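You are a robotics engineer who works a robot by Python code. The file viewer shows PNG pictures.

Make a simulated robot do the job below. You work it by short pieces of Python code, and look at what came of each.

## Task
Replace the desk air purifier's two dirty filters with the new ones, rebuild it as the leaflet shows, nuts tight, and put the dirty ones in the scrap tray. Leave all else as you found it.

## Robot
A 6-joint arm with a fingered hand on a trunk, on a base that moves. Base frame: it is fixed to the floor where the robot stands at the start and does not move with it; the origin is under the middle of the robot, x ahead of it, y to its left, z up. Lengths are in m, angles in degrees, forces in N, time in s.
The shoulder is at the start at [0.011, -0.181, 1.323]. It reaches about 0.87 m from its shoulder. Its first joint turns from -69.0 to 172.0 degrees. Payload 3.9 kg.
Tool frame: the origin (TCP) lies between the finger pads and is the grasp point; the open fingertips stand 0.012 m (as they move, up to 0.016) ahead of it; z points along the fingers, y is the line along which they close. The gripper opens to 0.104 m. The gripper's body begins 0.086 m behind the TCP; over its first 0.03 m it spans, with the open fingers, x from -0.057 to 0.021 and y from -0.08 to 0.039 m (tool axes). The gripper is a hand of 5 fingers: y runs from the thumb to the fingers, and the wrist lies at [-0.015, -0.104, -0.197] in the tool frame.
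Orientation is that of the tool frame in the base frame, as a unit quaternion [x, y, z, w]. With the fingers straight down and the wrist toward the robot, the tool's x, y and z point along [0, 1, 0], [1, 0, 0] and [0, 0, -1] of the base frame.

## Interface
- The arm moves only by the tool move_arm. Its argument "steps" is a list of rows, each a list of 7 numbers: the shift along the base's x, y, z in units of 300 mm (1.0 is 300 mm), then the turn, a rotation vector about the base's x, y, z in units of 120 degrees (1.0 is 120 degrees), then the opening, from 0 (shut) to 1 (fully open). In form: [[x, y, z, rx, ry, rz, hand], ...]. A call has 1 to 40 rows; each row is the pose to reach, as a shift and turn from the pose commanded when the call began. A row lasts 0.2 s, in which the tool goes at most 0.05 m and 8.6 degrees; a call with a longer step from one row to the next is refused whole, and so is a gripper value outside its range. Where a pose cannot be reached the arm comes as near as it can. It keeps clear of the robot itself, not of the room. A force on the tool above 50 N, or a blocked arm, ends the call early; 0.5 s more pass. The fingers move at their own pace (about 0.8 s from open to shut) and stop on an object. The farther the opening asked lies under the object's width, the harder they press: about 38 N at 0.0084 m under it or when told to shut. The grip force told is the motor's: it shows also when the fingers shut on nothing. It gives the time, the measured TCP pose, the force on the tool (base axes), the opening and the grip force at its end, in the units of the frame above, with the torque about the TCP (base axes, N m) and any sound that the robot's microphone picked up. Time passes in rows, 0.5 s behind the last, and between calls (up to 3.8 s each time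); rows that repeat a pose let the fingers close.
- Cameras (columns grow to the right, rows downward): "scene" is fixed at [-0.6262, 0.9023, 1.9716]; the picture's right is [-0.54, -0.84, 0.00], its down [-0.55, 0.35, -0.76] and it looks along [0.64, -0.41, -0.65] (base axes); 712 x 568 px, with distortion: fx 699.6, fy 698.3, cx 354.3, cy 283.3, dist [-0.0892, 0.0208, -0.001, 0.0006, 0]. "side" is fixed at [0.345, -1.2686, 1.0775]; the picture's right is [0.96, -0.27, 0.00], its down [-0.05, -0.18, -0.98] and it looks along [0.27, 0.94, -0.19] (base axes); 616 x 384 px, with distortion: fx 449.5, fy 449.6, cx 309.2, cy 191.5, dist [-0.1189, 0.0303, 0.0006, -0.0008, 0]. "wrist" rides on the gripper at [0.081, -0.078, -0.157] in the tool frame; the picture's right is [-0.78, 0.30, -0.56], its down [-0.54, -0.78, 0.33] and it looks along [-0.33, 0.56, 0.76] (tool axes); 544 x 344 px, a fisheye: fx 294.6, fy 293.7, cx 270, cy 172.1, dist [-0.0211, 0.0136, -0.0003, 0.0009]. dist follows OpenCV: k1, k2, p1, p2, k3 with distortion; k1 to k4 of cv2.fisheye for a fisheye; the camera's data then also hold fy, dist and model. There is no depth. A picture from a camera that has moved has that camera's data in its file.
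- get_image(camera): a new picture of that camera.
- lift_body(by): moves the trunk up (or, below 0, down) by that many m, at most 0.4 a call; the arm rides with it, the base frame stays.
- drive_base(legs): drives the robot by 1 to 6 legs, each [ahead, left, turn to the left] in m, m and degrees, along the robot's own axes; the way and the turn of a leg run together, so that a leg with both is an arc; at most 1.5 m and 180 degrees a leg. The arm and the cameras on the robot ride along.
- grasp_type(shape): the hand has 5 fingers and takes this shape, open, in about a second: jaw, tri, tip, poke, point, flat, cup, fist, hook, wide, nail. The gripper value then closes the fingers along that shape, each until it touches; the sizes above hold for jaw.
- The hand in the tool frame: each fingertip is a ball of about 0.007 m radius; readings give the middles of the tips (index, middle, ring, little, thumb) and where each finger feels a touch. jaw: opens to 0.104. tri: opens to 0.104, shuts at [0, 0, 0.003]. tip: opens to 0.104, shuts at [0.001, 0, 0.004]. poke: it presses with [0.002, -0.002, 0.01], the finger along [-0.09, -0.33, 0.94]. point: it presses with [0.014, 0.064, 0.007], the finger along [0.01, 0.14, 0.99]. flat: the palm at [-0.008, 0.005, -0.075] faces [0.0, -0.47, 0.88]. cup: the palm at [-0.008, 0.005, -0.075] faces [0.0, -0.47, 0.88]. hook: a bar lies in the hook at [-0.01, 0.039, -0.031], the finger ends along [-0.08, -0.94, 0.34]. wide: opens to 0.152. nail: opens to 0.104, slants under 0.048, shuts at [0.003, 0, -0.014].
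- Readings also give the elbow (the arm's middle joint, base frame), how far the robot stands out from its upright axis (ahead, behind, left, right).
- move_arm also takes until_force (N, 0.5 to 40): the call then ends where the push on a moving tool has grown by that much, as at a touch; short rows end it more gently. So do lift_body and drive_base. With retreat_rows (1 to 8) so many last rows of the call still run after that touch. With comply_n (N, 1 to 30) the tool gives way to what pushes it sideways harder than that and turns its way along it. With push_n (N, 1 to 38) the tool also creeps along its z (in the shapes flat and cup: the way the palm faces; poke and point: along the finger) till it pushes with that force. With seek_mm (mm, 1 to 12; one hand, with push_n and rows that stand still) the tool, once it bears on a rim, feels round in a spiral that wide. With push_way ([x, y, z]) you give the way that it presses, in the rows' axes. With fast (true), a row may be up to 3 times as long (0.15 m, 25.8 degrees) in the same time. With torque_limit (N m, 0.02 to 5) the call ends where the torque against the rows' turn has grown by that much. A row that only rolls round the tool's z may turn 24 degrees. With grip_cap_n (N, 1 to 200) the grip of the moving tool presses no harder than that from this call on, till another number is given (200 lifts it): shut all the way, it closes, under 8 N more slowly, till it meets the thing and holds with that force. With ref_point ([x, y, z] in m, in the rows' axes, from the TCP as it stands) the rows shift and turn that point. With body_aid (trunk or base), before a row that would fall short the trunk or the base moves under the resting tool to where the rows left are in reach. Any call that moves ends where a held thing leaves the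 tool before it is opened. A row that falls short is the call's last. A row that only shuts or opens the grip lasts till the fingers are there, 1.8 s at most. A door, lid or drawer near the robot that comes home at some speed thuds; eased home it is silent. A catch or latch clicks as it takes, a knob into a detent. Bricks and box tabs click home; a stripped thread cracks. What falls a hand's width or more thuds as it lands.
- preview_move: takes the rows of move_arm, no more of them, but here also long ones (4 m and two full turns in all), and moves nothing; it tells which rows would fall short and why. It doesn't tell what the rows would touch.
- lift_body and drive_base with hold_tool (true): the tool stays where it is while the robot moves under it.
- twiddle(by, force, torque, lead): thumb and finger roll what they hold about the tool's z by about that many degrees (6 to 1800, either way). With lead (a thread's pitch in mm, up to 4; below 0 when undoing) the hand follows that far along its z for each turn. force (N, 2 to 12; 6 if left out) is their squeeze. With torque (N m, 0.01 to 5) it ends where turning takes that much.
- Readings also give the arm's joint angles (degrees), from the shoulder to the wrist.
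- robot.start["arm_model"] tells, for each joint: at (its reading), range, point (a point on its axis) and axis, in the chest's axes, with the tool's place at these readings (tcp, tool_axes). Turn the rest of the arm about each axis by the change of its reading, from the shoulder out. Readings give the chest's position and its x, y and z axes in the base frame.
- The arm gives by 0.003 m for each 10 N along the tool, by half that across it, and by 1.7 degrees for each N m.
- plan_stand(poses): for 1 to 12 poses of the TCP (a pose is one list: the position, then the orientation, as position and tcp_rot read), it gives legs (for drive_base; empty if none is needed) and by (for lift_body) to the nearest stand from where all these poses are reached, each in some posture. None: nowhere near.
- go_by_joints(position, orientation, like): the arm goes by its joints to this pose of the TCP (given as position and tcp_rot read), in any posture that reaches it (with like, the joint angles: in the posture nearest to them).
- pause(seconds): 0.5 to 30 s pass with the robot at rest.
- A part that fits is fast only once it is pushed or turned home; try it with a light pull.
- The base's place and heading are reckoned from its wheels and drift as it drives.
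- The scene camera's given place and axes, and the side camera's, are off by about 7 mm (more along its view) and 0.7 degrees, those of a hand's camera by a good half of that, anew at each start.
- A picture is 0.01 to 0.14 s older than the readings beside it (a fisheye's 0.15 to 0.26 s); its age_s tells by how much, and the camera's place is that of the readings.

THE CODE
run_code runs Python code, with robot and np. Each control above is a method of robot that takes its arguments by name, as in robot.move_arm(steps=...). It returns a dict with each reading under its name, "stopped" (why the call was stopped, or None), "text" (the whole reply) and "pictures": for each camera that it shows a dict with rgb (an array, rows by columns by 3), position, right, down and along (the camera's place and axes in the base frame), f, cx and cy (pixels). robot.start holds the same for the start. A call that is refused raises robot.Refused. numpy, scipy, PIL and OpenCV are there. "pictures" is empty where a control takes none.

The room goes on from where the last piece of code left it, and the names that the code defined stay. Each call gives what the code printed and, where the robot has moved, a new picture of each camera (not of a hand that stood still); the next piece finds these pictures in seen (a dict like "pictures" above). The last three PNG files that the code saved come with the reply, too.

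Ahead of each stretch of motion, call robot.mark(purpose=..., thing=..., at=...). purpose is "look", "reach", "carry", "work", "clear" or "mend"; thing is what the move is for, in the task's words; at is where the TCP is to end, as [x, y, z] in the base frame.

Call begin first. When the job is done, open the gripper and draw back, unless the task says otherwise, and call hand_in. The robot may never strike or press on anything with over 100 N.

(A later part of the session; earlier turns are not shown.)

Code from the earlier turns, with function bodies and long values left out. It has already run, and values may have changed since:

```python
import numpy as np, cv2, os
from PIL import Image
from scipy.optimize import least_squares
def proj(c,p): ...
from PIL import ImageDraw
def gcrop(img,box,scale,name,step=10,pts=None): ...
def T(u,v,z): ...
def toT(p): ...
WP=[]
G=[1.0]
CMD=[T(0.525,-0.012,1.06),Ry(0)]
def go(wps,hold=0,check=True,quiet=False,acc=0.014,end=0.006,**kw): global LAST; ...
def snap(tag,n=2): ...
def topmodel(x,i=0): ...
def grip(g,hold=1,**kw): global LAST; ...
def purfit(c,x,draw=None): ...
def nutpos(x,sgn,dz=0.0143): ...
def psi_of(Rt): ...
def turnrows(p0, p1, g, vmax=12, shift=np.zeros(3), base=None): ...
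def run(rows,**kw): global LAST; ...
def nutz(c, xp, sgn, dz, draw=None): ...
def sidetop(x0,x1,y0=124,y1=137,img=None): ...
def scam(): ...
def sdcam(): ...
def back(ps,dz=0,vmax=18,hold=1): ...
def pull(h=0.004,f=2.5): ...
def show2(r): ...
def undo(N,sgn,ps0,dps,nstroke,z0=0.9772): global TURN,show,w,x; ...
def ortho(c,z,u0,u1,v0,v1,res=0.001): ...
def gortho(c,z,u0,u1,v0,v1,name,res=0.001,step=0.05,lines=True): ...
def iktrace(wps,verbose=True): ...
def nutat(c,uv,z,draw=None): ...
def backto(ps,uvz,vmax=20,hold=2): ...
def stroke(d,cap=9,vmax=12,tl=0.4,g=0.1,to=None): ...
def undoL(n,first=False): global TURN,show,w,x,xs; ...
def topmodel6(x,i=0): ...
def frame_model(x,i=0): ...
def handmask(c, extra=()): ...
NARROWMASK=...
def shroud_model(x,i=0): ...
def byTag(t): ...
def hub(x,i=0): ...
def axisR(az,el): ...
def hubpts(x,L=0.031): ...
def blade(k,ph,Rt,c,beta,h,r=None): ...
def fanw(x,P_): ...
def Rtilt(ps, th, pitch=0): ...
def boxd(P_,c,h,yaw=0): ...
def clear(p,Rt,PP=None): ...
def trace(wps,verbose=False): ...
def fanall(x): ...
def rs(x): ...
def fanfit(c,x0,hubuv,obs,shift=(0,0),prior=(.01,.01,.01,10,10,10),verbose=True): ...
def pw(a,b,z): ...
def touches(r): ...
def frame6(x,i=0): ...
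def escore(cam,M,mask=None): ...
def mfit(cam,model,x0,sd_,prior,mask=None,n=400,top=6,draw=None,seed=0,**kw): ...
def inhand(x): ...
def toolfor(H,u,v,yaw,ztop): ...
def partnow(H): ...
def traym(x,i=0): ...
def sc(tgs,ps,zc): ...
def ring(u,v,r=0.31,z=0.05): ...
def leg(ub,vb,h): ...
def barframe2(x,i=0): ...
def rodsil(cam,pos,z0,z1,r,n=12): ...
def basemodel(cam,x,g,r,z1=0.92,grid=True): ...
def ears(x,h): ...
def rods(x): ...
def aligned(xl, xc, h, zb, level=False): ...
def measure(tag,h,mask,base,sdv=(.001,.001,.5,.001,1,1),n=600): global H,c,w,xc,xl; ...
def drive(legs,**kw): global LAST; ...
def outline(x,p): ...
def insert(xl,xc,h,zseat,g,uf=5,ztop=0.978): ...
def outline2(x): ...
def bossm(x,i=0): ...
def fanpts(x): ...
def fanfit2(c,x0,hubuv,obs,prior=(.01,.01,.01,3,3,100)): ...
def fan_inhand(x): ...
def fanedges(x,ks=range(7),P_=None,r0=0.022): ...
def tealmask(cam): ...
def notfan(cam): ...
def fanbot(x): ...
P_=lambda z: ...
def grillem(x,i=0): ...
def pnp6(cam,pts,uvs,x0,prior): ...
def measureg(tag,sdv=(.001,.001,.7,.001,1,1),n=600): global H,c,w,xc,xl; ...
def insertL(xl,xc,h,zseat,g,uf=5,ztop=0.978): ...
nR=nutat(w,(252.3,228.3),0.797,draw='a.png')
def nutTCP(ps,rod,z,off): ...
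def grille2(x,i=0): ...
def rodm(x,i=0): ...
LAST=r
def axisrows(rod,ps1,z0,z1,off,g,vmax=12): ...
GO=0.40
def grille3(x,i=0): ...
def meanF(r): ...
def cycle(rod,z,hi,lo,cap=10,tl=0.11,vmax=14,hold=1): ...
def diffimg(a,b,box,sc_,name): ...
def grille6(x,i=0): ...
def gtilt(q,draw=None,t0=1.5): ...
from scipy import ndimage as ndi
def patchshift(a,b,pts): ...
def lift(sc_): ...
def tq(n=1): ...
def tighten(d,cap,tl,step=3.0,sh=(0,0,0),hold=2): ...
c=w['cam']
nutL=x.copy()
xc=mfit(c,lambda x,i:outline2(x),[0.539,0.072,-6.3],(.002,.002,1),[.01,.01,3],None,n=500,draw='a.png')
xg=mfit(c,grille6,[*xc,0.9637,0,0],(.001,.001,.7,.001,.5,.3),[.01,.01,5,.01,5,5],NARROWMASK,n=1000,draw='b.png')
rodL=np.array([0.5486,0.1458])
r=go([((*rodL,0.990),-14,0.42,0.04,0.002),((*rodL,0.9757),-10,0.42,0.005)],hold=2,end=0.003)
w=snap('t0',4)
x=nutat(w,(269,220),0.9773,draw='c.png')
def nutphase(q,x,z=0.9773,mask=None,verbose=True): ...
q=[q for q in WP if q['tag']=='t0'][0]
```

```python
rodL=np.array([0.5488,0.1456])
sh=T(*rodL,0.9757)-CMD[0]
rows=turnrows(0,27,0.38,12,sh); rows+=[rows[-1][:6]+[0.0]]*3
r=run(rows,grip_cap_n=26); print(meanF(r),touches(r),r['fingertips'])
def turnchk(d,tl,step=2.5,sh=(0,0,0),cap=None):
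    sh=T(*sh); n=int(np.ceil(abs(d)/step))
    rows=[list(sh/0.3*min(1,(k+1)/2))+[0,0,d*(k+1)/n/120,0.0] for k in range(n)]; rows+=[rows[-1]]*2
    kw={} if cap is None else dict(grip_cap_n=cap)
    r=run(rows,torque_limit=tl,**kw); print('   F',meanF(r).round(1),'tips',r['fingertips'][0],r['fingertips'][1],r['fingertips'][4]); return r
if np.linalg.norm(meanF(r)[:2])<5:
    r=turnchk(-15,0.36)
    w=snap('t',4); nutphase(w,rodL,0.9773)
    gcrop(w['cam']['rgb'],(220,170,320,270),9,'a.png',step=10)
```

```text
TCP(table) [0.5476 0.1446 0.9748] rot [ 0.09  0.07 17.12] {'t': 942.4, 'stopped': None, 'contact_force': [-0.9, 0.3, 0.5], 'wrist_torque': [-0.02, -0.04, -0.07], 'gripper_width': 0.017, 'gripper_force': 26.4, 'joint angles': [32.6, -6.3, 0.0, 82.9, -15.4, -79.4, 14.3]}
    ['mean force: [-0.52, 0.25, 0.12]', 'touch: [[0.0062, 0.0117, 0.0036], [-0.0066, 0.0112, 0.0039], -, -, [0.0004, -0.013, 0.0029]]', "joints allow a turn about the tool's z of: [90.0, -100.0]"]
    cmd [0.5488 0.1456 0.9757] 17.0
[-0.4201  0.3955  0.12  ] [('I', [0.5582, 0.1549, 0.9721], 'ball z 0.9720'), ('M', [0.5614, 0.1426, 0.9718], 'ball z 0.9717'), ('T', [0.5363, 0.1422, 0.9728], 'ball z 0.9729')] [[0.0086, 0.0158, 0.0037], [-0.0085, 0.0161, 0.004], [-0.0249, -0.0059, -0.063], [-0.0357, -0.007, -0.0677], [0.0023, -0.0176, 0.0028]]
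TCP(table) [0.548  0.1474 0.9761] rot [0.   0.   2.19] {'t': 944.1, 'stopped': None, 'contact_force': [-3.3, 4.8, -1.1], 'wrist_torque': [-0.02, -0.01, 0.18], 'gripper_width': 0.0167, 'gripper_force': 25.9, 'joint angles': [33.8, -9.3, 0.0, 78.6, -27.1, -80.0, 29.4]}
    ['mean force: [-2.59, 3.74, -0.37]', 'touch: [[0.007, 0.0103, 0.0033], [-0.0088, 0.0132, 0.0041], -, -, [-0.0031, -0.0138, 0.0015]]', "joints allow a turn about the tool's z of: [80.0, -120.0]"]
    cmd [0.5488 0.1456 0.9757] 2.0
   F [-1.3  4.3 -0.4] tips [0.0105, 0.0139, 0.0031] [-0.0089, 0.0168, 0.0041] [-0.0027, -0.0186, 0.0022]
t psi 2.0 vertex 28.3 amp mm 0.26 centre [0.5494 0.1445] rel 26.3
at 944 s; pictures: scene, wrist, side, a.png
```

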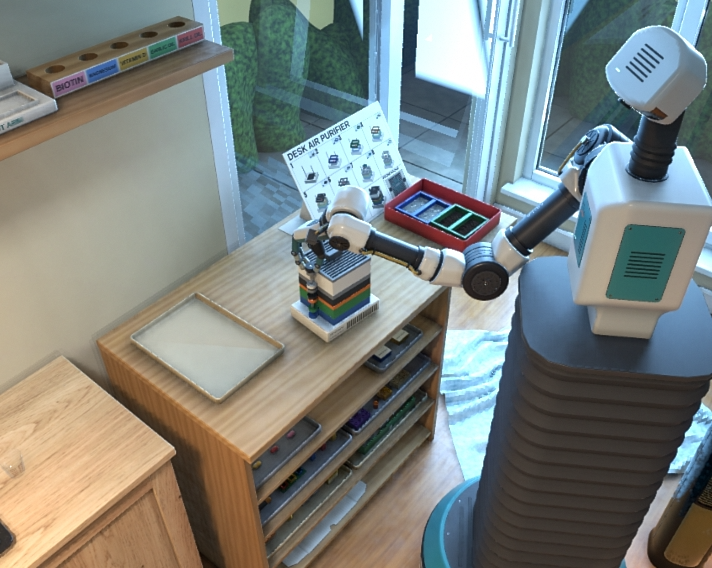

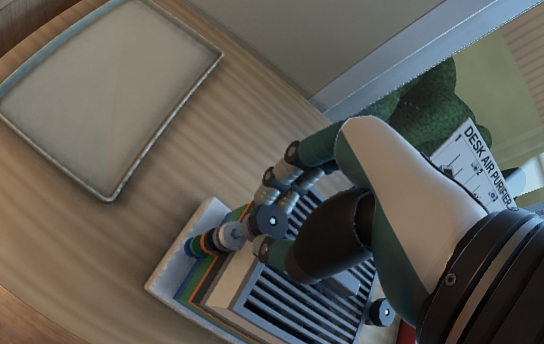

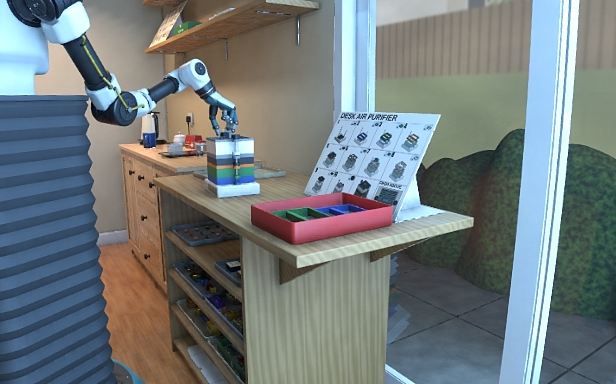

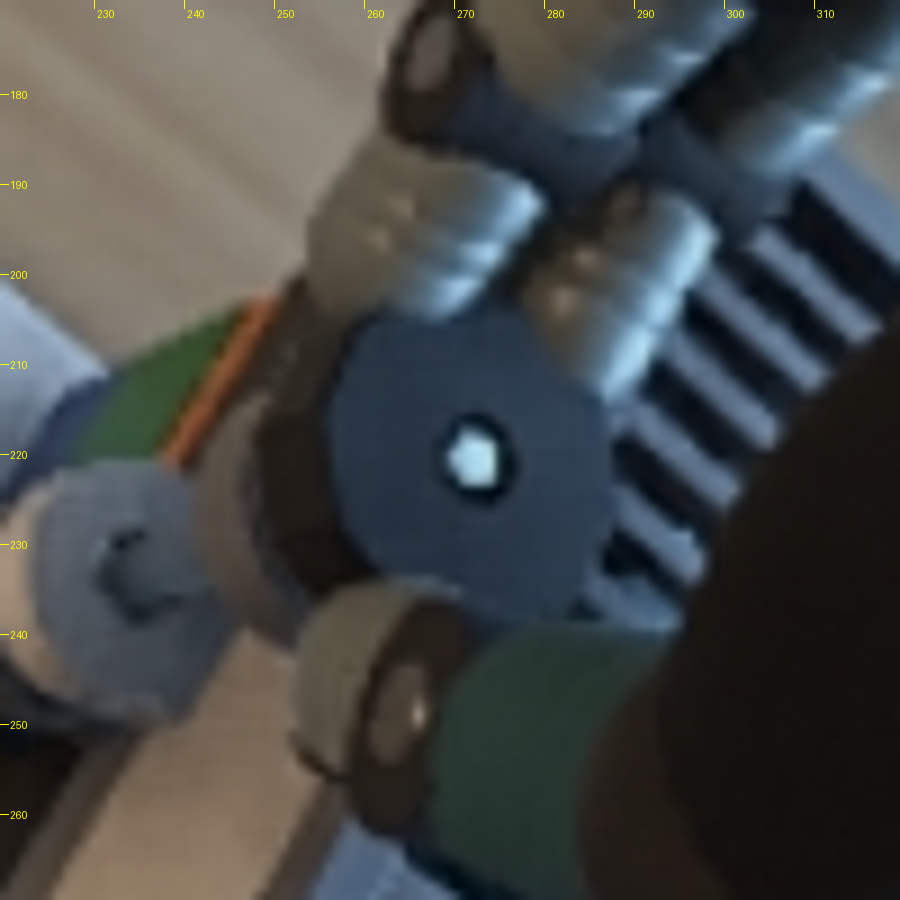

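```python
sB=scam(); sdB=sdcam()
r=turnchk(-18,0.2,sh=(-0.0002,0.0010,0))
w=snap('t',4); nutphase(w,rodL,0.9773)
gcrop(w['cam']['rgb'],(220,170,320,270),9,'a.png',step=10)
diffimg(sdB,sdcam(),(195,115,275,205),10,'b.png')
```

```text
TCP(table) [0.5499 0.146  0.9753] rot [ -0.37  -0.27 -15.98] {'t': 947.5, 'stopped': None, 'contact_force': [0.1, 0.8, 0.4], 'wrist_torque': [-0.01, -0.03, 0.1], 'gripper_width': 0.0155, 'gripper_force': 25.9, 'joint angles': [36.8, -11.8, 0.0, 70.8, -38.8, -83.4, 48.7]}
    ['mean force: [-0.73, 1.08, -0.11]', 'touch: [[0.0086, 0.0117, 0.0039], [-0.0074, 0.0119, 0.0034], -, -, [0.0035, -0.0126, 0.0021]]', "joints allow a turn about the tool's z of: [60.0, -140.0]"]
    cmd [0.5486 0.1466 0.9757] -16.0
   F [-0.4  1.3 -0.1] tips [0.0103, 0.014, 0.004] [-0.0113, 0.0141, 0.0029] [0.004, -0.0158, 0.0018]
t psi -16.0 vertex 18.7 amp mm 0.45 centre [0.5487 0.1453] rel 34.7
at 948 s; pictures: scene, wrist, side, a.png, b.png
```

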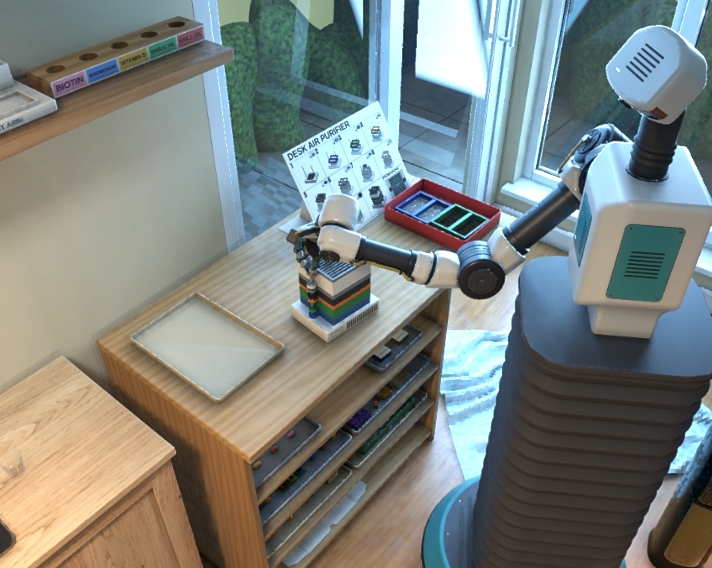

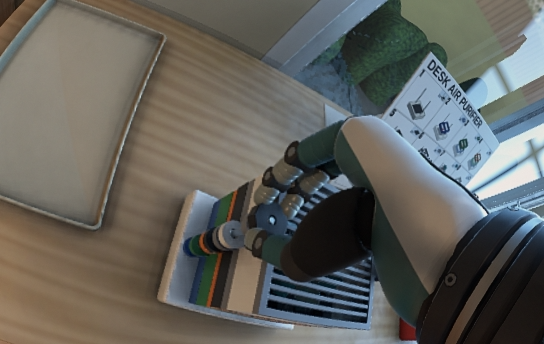

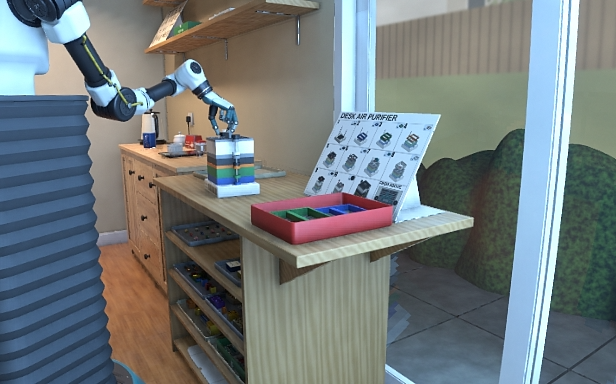

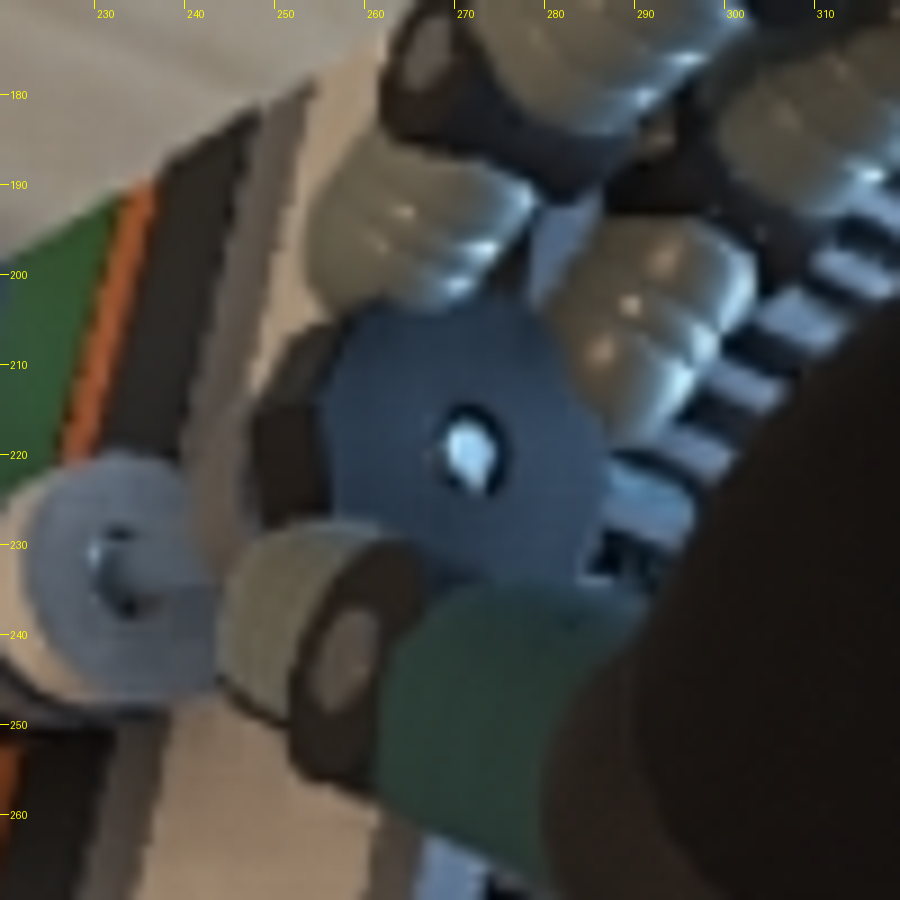

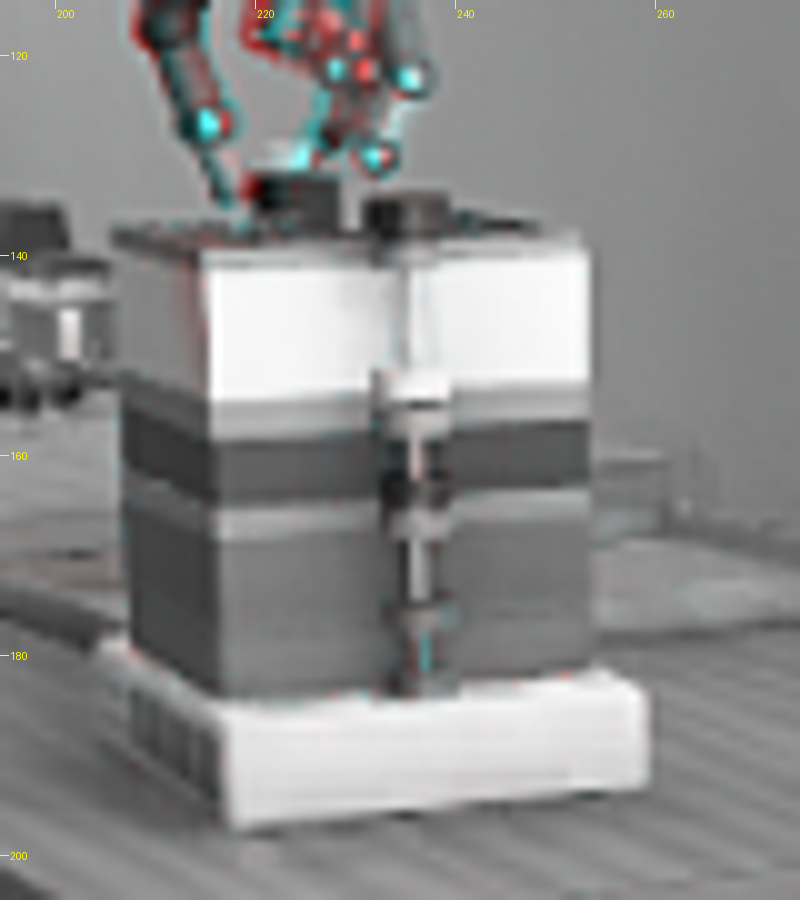

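```python
print(toT(CMD[0]),psi_of(CMD[1]),G)
print(LAST['text'])
ims=[]
for q in [byTag('t0'),WP[-2],WP[-1]]:
    g_=(255*(np.clip(q['cam']['rgb']/255.,0,1)**0.55)).astype(np.uint8)
    im=Image.fromarray(g_).crop((240,190,300,250)).resize((600,600),Image.BICUBIC); d=ImageDraw.Draw(im)
    ctr=nutphase(q,rodL,0.9773)[1]
    V=np.array([T(ctr[0]+0.0138*np.cos(np.radians(35+36*k)),ctr[1]+0.0138*np.sin(np.radians(35+36*k)),0.9773) for k in range(10)])
    for p in proj(q['cam'],V):
        X=(p[0]-240+.5)*10;Y=(p[1]-190+.5)*10; d.ellipse([X-2,Y-2,X+2,Y+2],fill=(255,255,0))
    ims.append(im)
o=Image.new('RGB',(1800,600))
for i,im in enumerate(ims): o.paste(im,(600*i,0))
o.save('a.png')
```

```text
[0.5486 0.1466 0.9757] -15.999999999999996 [0.0]
t: 947.5
position: [0.48, 0.3054, 0.9753]
tcp_rot: [0.697, 0.717, 0.0, 0.004]
contact_force: [0.1, 0.8, 0.4]
mean force: [-0.73, 1.08, -0.11]
wrist_torque: [-0.01, -0.03, 0.1]
gripper_width: 0.0155
gripper_force: 25.9
shape: tri
fingertips: [[0.0103, 0.014, 0.004], [-0.0113, 0.0141, 0.0029], [-0.0261, -0.0047, -0.0665], [-0.0363, -0.0047, -0.0711], [0.004, -0.0158, 0.0018]]
touch: [[0.0086, 0.0117, 0.0039], [-0.0074, 0.0119, 0.0034], -, -, [0.0035, -0.0126, 0.0021]]
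joint angles: [36.8, -11.8, 0.0, 70.8, -38.8, -83.4, 48.7]
elbow: [0.1597, 0.0858, 1.0825]
joints allow a turn about the tool's z of: [60.0, -140.0]
trunk travel left (down, up): [-0.426, 0.031]
robot x, y, heading: [-0.0757, -0.0155, 49.5]
stands out: [0.646, 0.3, 0.284, 0.296]
chest position: [-0.0909, -0.0362, 1.3229]
chest axes: [[0.6512, 0.7589, -0.0051], [-0.7589, 0.6512, 0.0014], [0.0044, 0.0029, 1.0]]
t0 psi -10.0 vertex 33.4 amp mm 0.16 centre [0.5488 0.1452] rel 7.4
t psi 2.0 vertex 28.3 amp mm 0.26 centre [0.5494 0.1445] rel 26.3
t psi -16.0 vertex 18.7 amp mm 0.45 centre [0.5487 0.1453] rel 34.7
at 948 s; pictures: a.png
```

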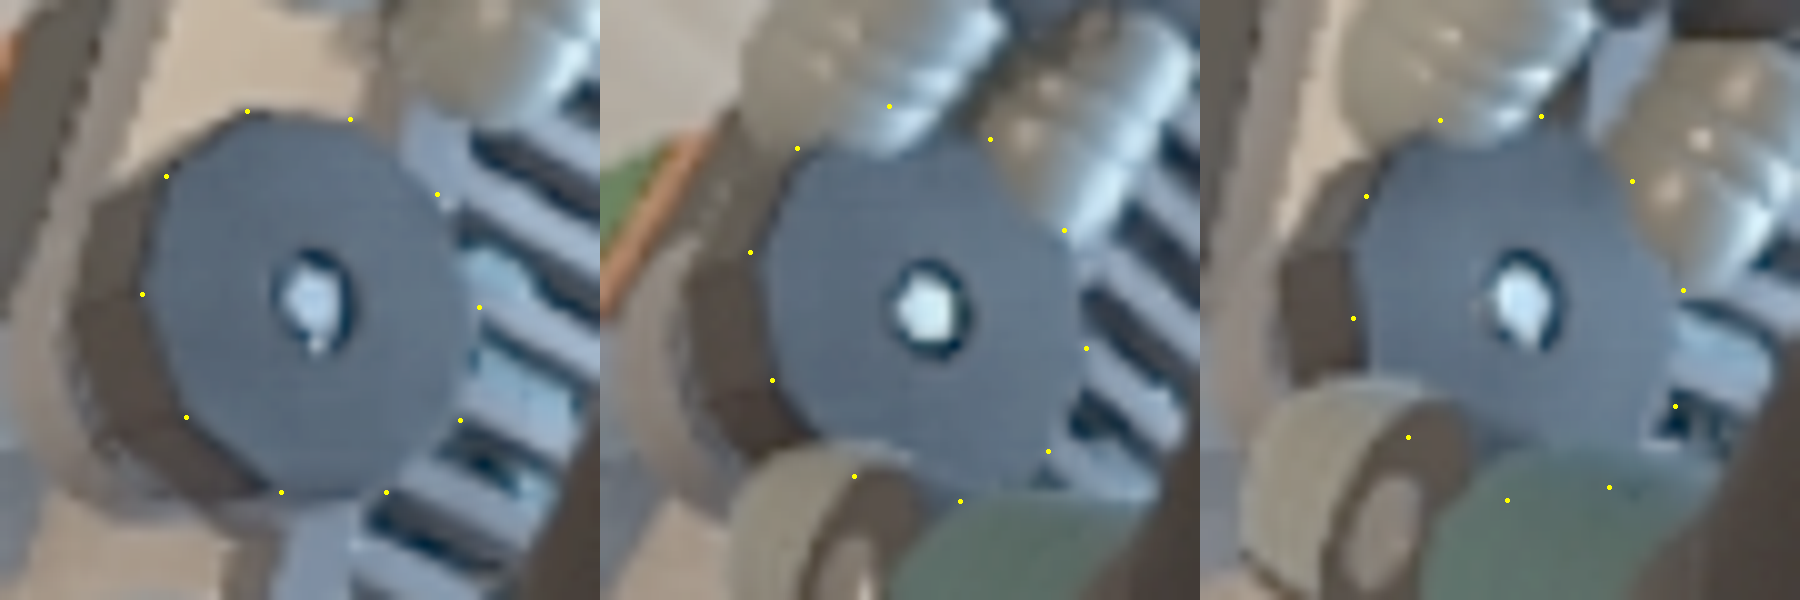

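```python
rodL=np.array([0.5488,0.1455])
sh=T(*rodL,0.9756)-CMD[0]
rows=[[0,0,0,0,0,0,GO]]+turnrows(0,38-psi_of(CMD[1]),GO,18,sh); rows+=[rows[-1]]*2
r=run(rows,grip_cap_n=22); print(touches(r),meanF(r))
w=snap('t1',6); a_,ctr=nutphase(w,rodL,0.9773); a_,ctr=nutphase(w,ctr,0.9773)
ims=[]
for q,uvz in [(byTag('aboveL'),None),(byTag('tri above L'),None),(byTag('tri L'),None),(byTag('L-10'),None),(byTag('t0'),None),(w,None)]:
    cam=q['cam']; g_=(255*(np.clip(cam['rgb']/255.,0,1)**0.6)).astype(np.uint8)
    guess={'aboveL':(254,228),'tri above L':(248,228)}.get(q['tag'],(270,220))
    ims.append(Image.fromarray(g_).crop((guess[0]-25,guess[1]-25,guess[0]+25,guess[1]+25)).resize((500,500),Image.BICUBIC))
o=Image.new('RGB',(1500,1000))
for i,im in enumerate(ims): o.paste(im,(500*(i%3),500*(i//3)))
o.save('a.png')
```

```text
TCP(table) [0.5487 0.1463 0.9758] rot [ 0.07 -0.09 37.96] {'t': 950.6, 'stopped': None, 'contact_force': [-0.6, 0.1, 0.8], 'wrist_torque': [0.01, 0.02, -0.04], 'gripper_width': 0.0417, 'gripper_force': 0.1, 'joint angles': [33.0, -1.0, 0.0, 85.4, 2.8, -81.1, -5.5]}
    ['mean force: [-0.17, -0.01, -0.08]', "joints allow a turn about the tool's z of: [110.0, -80.0]"]
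    cmd [0.5488 0.1455 0.9756] 38.0
[] [-0.1651  0.0419 -0.08  ]
t1 psi 38.0 vertex 14.5 amp mm 0.23 centre [0.5483 0.1449] rel 12.5
t1 psi 38.0 vertex 14.4 amp mm 0.25 centre [0.5483 0.1449] rel 12.4
at 951 s; pictures: scene, wrist, side, a.png
```

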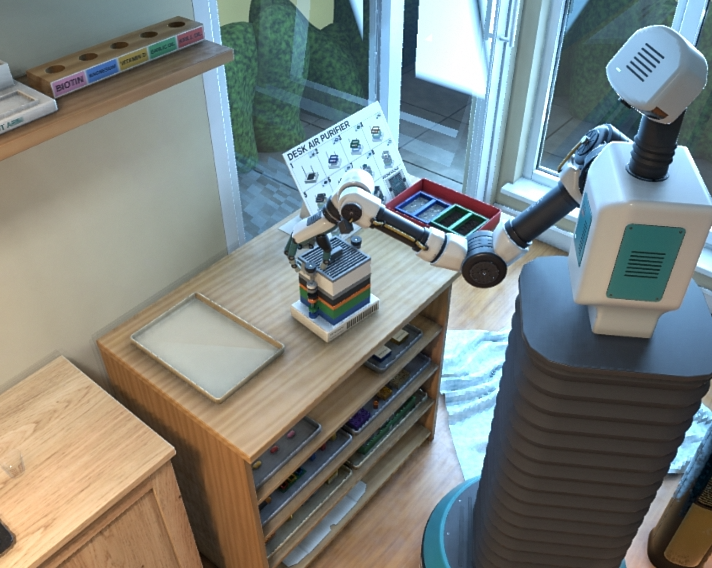

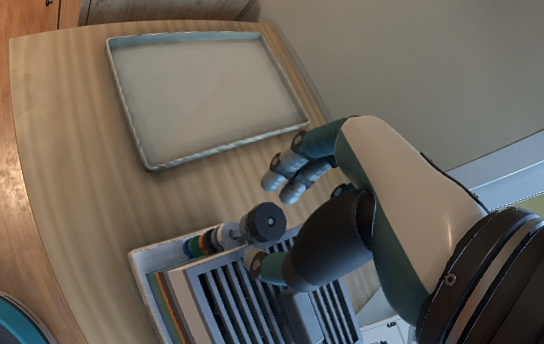

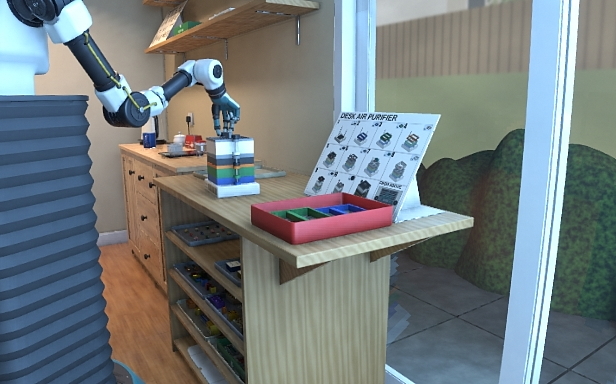

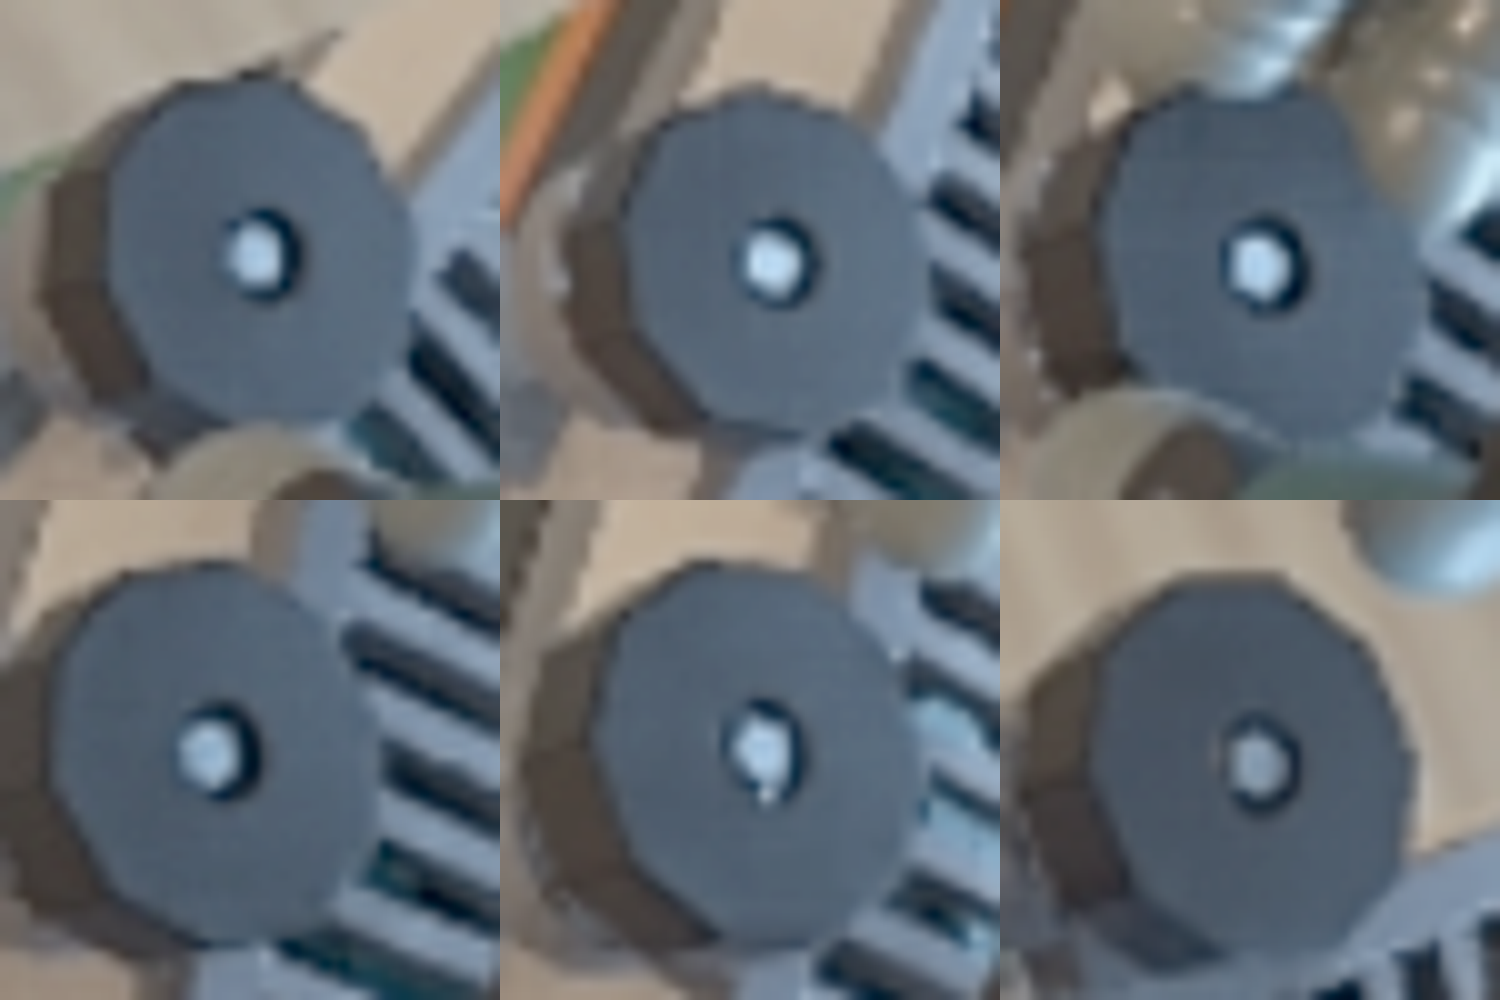

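```python
def toolx(d):
    ps=np.radians(psi_of(CMD[1])); return (-np.sin(ps)*d,np.cos(ps)*d,0)
sB=scam(); sdB=sdcam()
r=run([[0,0,0,0,0,0,0.0]]*2,grip_cap_n=23); print(meanF(r),r['fingertips'])
r=turnchk(-21,0.34,step=3,sh=toolx(0.0004))
w=snap('t',4); gcrop(w['cam']['rgb'],(220,170,320,270),9,'a.png',step=10)
```

```text
TCP(table) [0.5482 0.1463 0.9758] rot [ 0.04 -0.26 37.85] {'t': 952.6, 'stopped': None, 'contact_force': [0.3, 0.2, -0.4], 'wrist_torque': [0.01, 0.01, -0.04], 'gripper_width': 0.0184, 'gripper_force': 15.6, 'joint angles': [32.9, -1.0, 0.0, 85.4, 2.7, -81.0, -5.5]}
    ['mean force: [0.07, 0.27, 0.3]', 'touch: [[0.0064, 0.011, 0.0041], [-0.0067, 0.0121, 0.0037], -, -, [-0.0005, -0.0138, 0.0027]]', "joints allow a turn about the tool's z of: [110.0, -80.0]"]
    cmd [0.5488 0.1455 0.9756] 38.0
[0.1484 0.2362 0.3   ] [[0.0088, 0.0149, 0.0036], [-0.0076, 0.0166, 0.0038], [-0.0248, -0.0069, -0.0614], [-0.0357, -0.0075, -0.0667], [0.0007, -0.018, 0.0027]]
TCP(table) [0.5476 0.1464 0.9757] rot [-0.05 -0.32 17.22] {'t': 955.4, 'stopped': None, 'contact_force': [-1.5, 1.3, 0.1], 'wrist_torque': [0.01, -0.03, 0.16], 'gripper_width': 0.0167, 'gripper_force': 22.5, 'joint angles': [32.5, -6.4, 0.0, 82.9, -15.5, -79.0, 14.1]}
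    ['mean force: [-2.54, 2.07, -0.16]', 'touch: [[0.0068, 0.0107, 0.0045], [-0.0076, 0.0126, 0.0042], -, -, [-0.0019, -0.012, 0.0016]]', "joints allow a turn about the tool's z of: [90.0, -100.0]"]
    cmd [0.5486 0.1458 0.9756] 17.0
   F [-1.8  2.7 -0.2] tips [0.01, 0.0137, 0.0041] [-0.0109, 0.0163, 0.0042] [-0.002, -0.0174, 0.0019]
at 955 s; pictures: scene, wrist, side, a.png
```

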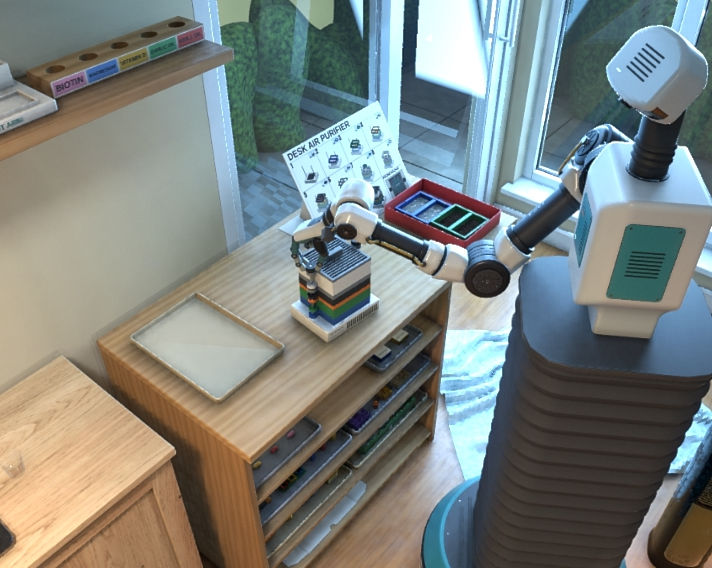

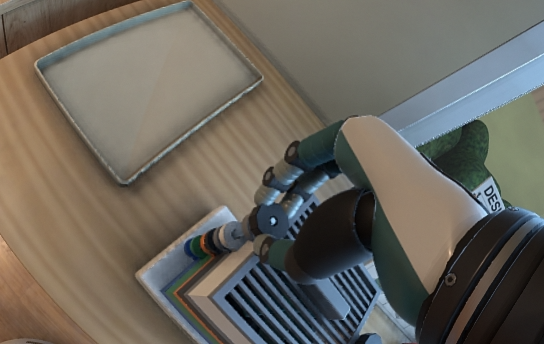

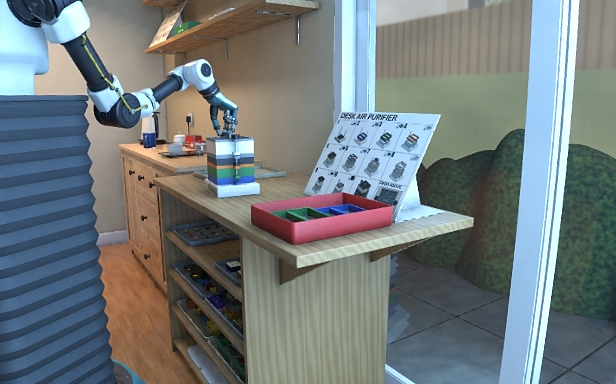

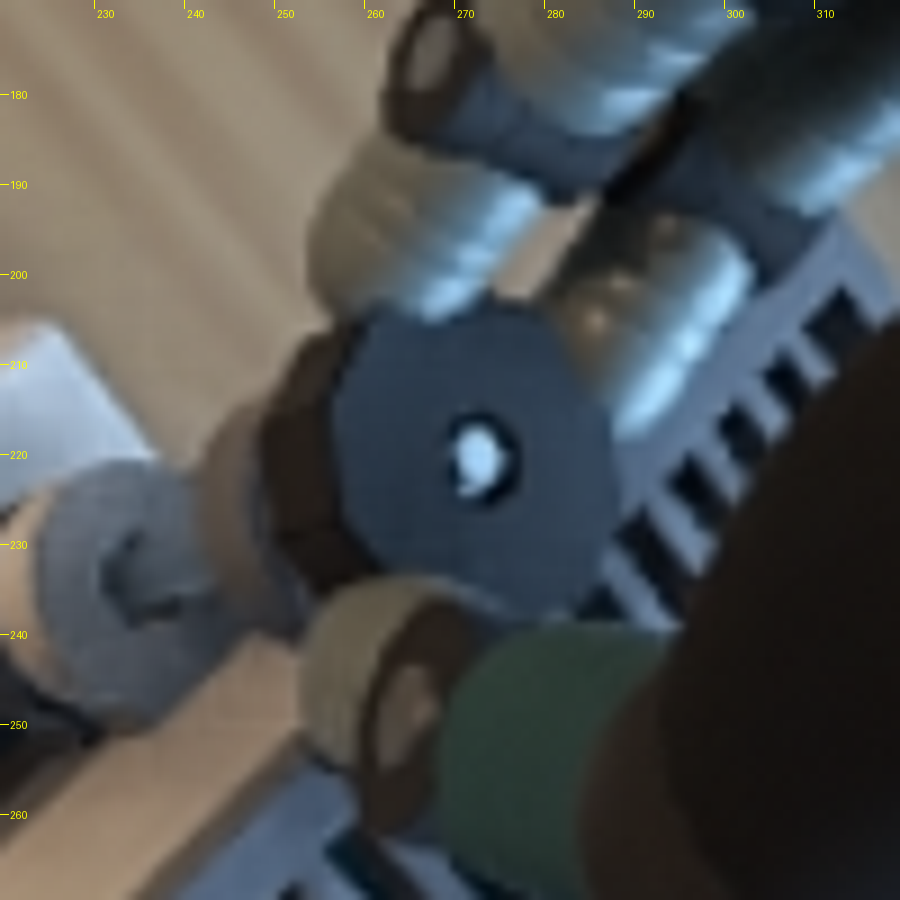

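```python
r=turnchk(-9,0.15,step=3,sh=toolx(0.0002))
w=snap('t',4); nutphase(w,rodL,0.9773)
ims=[]
for q in WP[-3:]:
    g_=(255*(np.clip(q['cam']['rgb']/255.,0,1)**0.55)).astype(np.uint8)
    im=Image.fromarray(g_).crop((240,190,300,250)).resize((600,600),Image.BICUBIC); d=ImageDraw.Draw(im)
    ctr=nutphase(q,rodL,0.9773)[1]
    V=np.array([T(ctr[0]+0.0138*np.cos(np.radians(14.4+36*k)),ctr[1]+0.0138*np.sin(np.radians(14.4+36*k)),0.9773) for k in range(10)])
    for p in proj(q['cam'],V):
        X=(p[0]-240+.5)*10;Y=(p[1]-190+.5)*10; d.ellipse([X-2,Y-2,X+2,Y+2],fill=(255,255,0))
    ims.append(im)
o=Image.new('RGB',(1800,600))
for i,im in enumerate(ims): o.paste(im,(600*i,0))
o.save('a.png')
```

```text
TCP(table) [0.5477 0.1468 0.9756] rot [ 0.23 -0.12  8.39] {'t': 956.9, 'stopped': None, 'contact_force': [-2.7, 2.7, 0.6], 'wrist_torque': [0.0, -0.01, 0.29], 'gripper_width': 0.0166, 'gripper_force': 23.2, 'joint angles': [33.2, -8.1, 0.0, 80.6, -22.2, -79.3, 23.1]}
    ['mean force: [-3.16, 1.81, -0.2]', 'touch: [[0.0069, 0.0113, 0.0028], [-0.0089, 0.012, 0.0039], -, -, [-0.0011, -0.012, 0.0021]]', "joints allow a turn about the tool's z of: [80.0, -110.0]"]
    cmd [0.5485 0.146  0.9756] 8.0
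   F [-2.5  2.7 -0.2] tips [0.0099, 0.0132, 0.0027] [-0.0097, 0.0159, 0.0035] [-0.002, -0.0174, 0.0019]
t psi 8.0 vertex 11.1 amp mm 0.31 centre [0.5496 0.1447] rel 3.1
t1 psi 38.0 vertex 14.5 amp mm 0.23 centre [0.5483 0.1449] rel 12.5
t psi 17.0 vertex 7.4 amp mm 0.36 centre [0.5496 0.1448] rel 26.4
t psi 8.0 vertex 11.1 amp mm 0.31 centre [0.5496 0.1447] rel 3.1
at 957 s; pictures: scene, wrist, side, a.png
```

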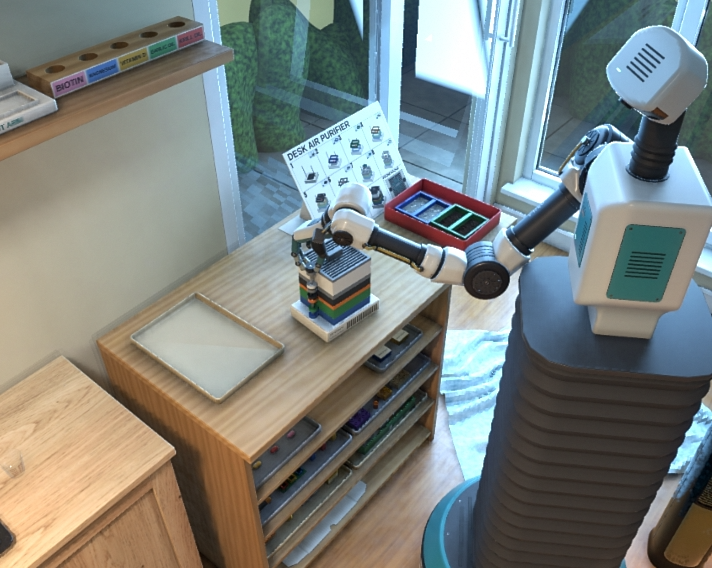

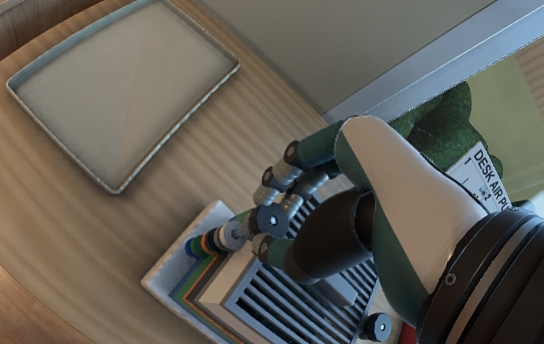

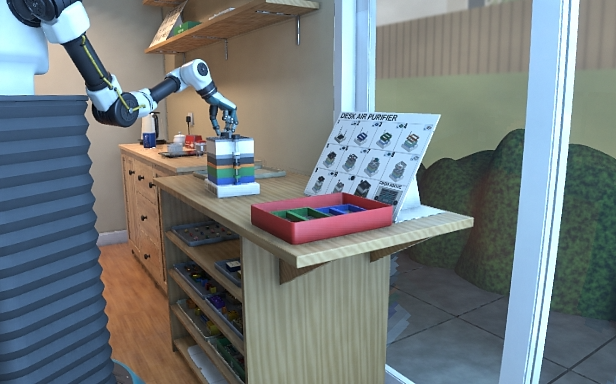

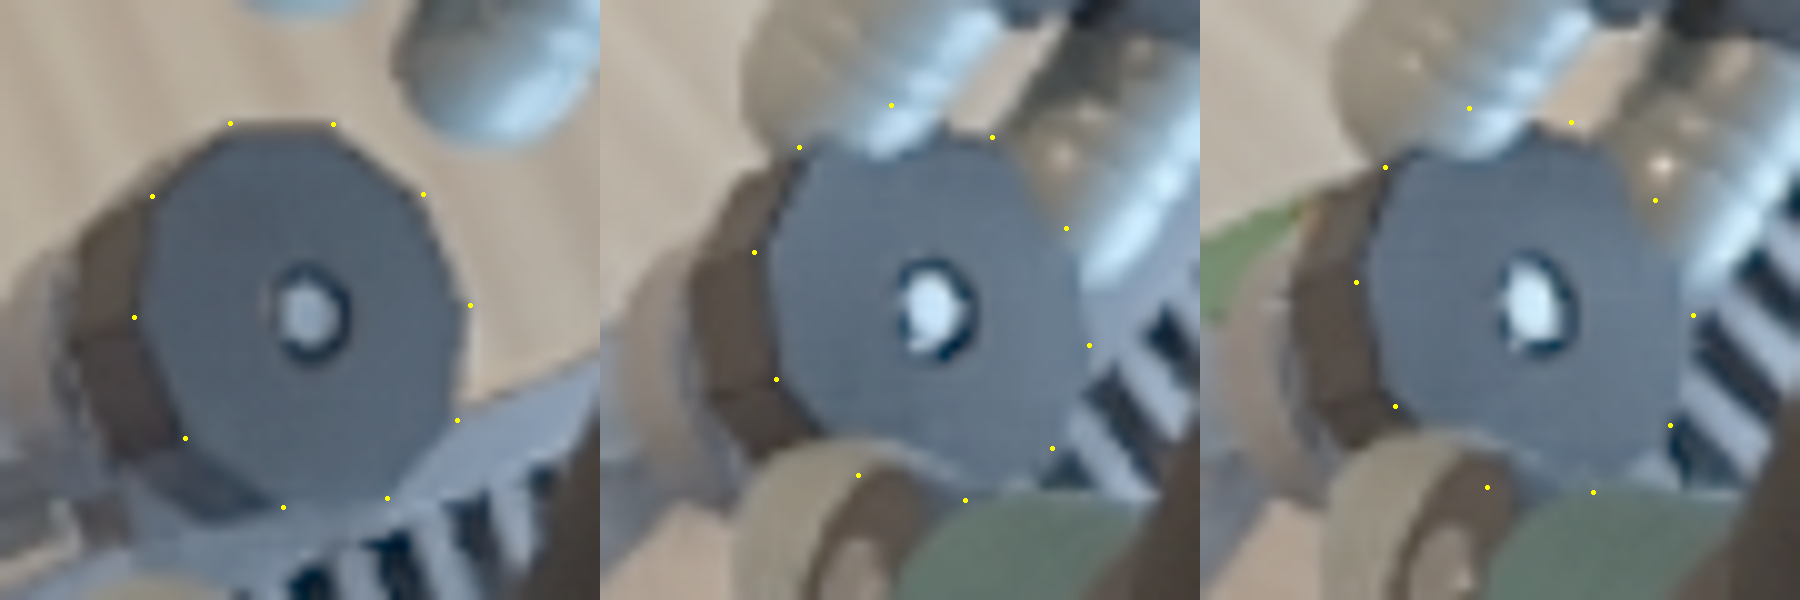

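```python
def strip(qs,v0,rod,name='a.png',z=0.9773):
    ims=[]
    for q in qs:
        g_=(255*(np.clip(q['cam']['rgb']/255.,0,1)**0.55)).astype(np.uint8)
        im=Image.fromarray(g_).crop((240,190,300,250)).resize((600,600),Image.BICUBIC); d=ImageDraw.Draw(im)
        ctr=nutphase(q,rod,z)[1]
        V=np.array([T(ctr[0]+0.0138*np.cos(np.radians(v0+36*k)),ctr[1]+0.0138*np.sin(np.radians(v0+36*k)),z) for k in range(10)])
        for p in proj(q['cam'],V):
            X=(p[0]-240+.5)*10;Y=(p[1]-190+.5)*10; d.ellipse([X-2,Y-2,X+2,Y+2],fill=(255,255,0))
        ims.append(im)
    o=Image.new('RGB',(600*len(ims),600))
    for i,im in enumerate(ims): o.paste(im,(600*i,0))
    o.save(name)
r=turnchk(-9,0.12,step=2.25,sh=(-0.0001,0,0),cap=28)
w=snap('t',4); strip(WP[-2:],14.4,rodL)
diffimg(sdB,sdcam(),(195,115,275,205),10,'b.png')
```

```text
TCP(table) [0.5494 0.1463 0.9758] rot [ 0.04 -0.25 -0.67] {'t': 958.3, 'stopped': None, 'contact_force': [1.6, 2.4, 0.1], 'wrist_torque': [-0.04, -0.03, 0.27], 'gripper_width': 0.015, 'gripper_force': 27.8, 'joint angles': [34.0, -9.9, 0.0, 77.8, -29.3, -80.2, 32.5]}
    ['mean force: [1.77, 1.3, 0.13]', 'touch: [[0.0071, 0.0111, 0.0046], [-0.0049, 0.0123, 0.0036], -, -, [-0.0003, -0.0123, 0.0032]]', "joints allow a turn about the tool's z of: [80.0, -120.0]"]
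    cmd [0.5484 0.146  0.9756] -1.0
   F [2.1 0.7 0.1] tips [0.0104, 0.0143, 0.0045] [-0.0081, 0.0168, 0.0042] [-0.0015, -0.0169, 0.0032]
t psi 8.0 vertex 11.1 amp mm 0.31 centre [0.5496 0.1447] rel 3.1
t psi -1.0 vertex 4.2 amp mm 0.28 centre [0.549  0.1449] rel 5.2
at 958 s; pictures: scene, wrist, side, a.png, b.png
```

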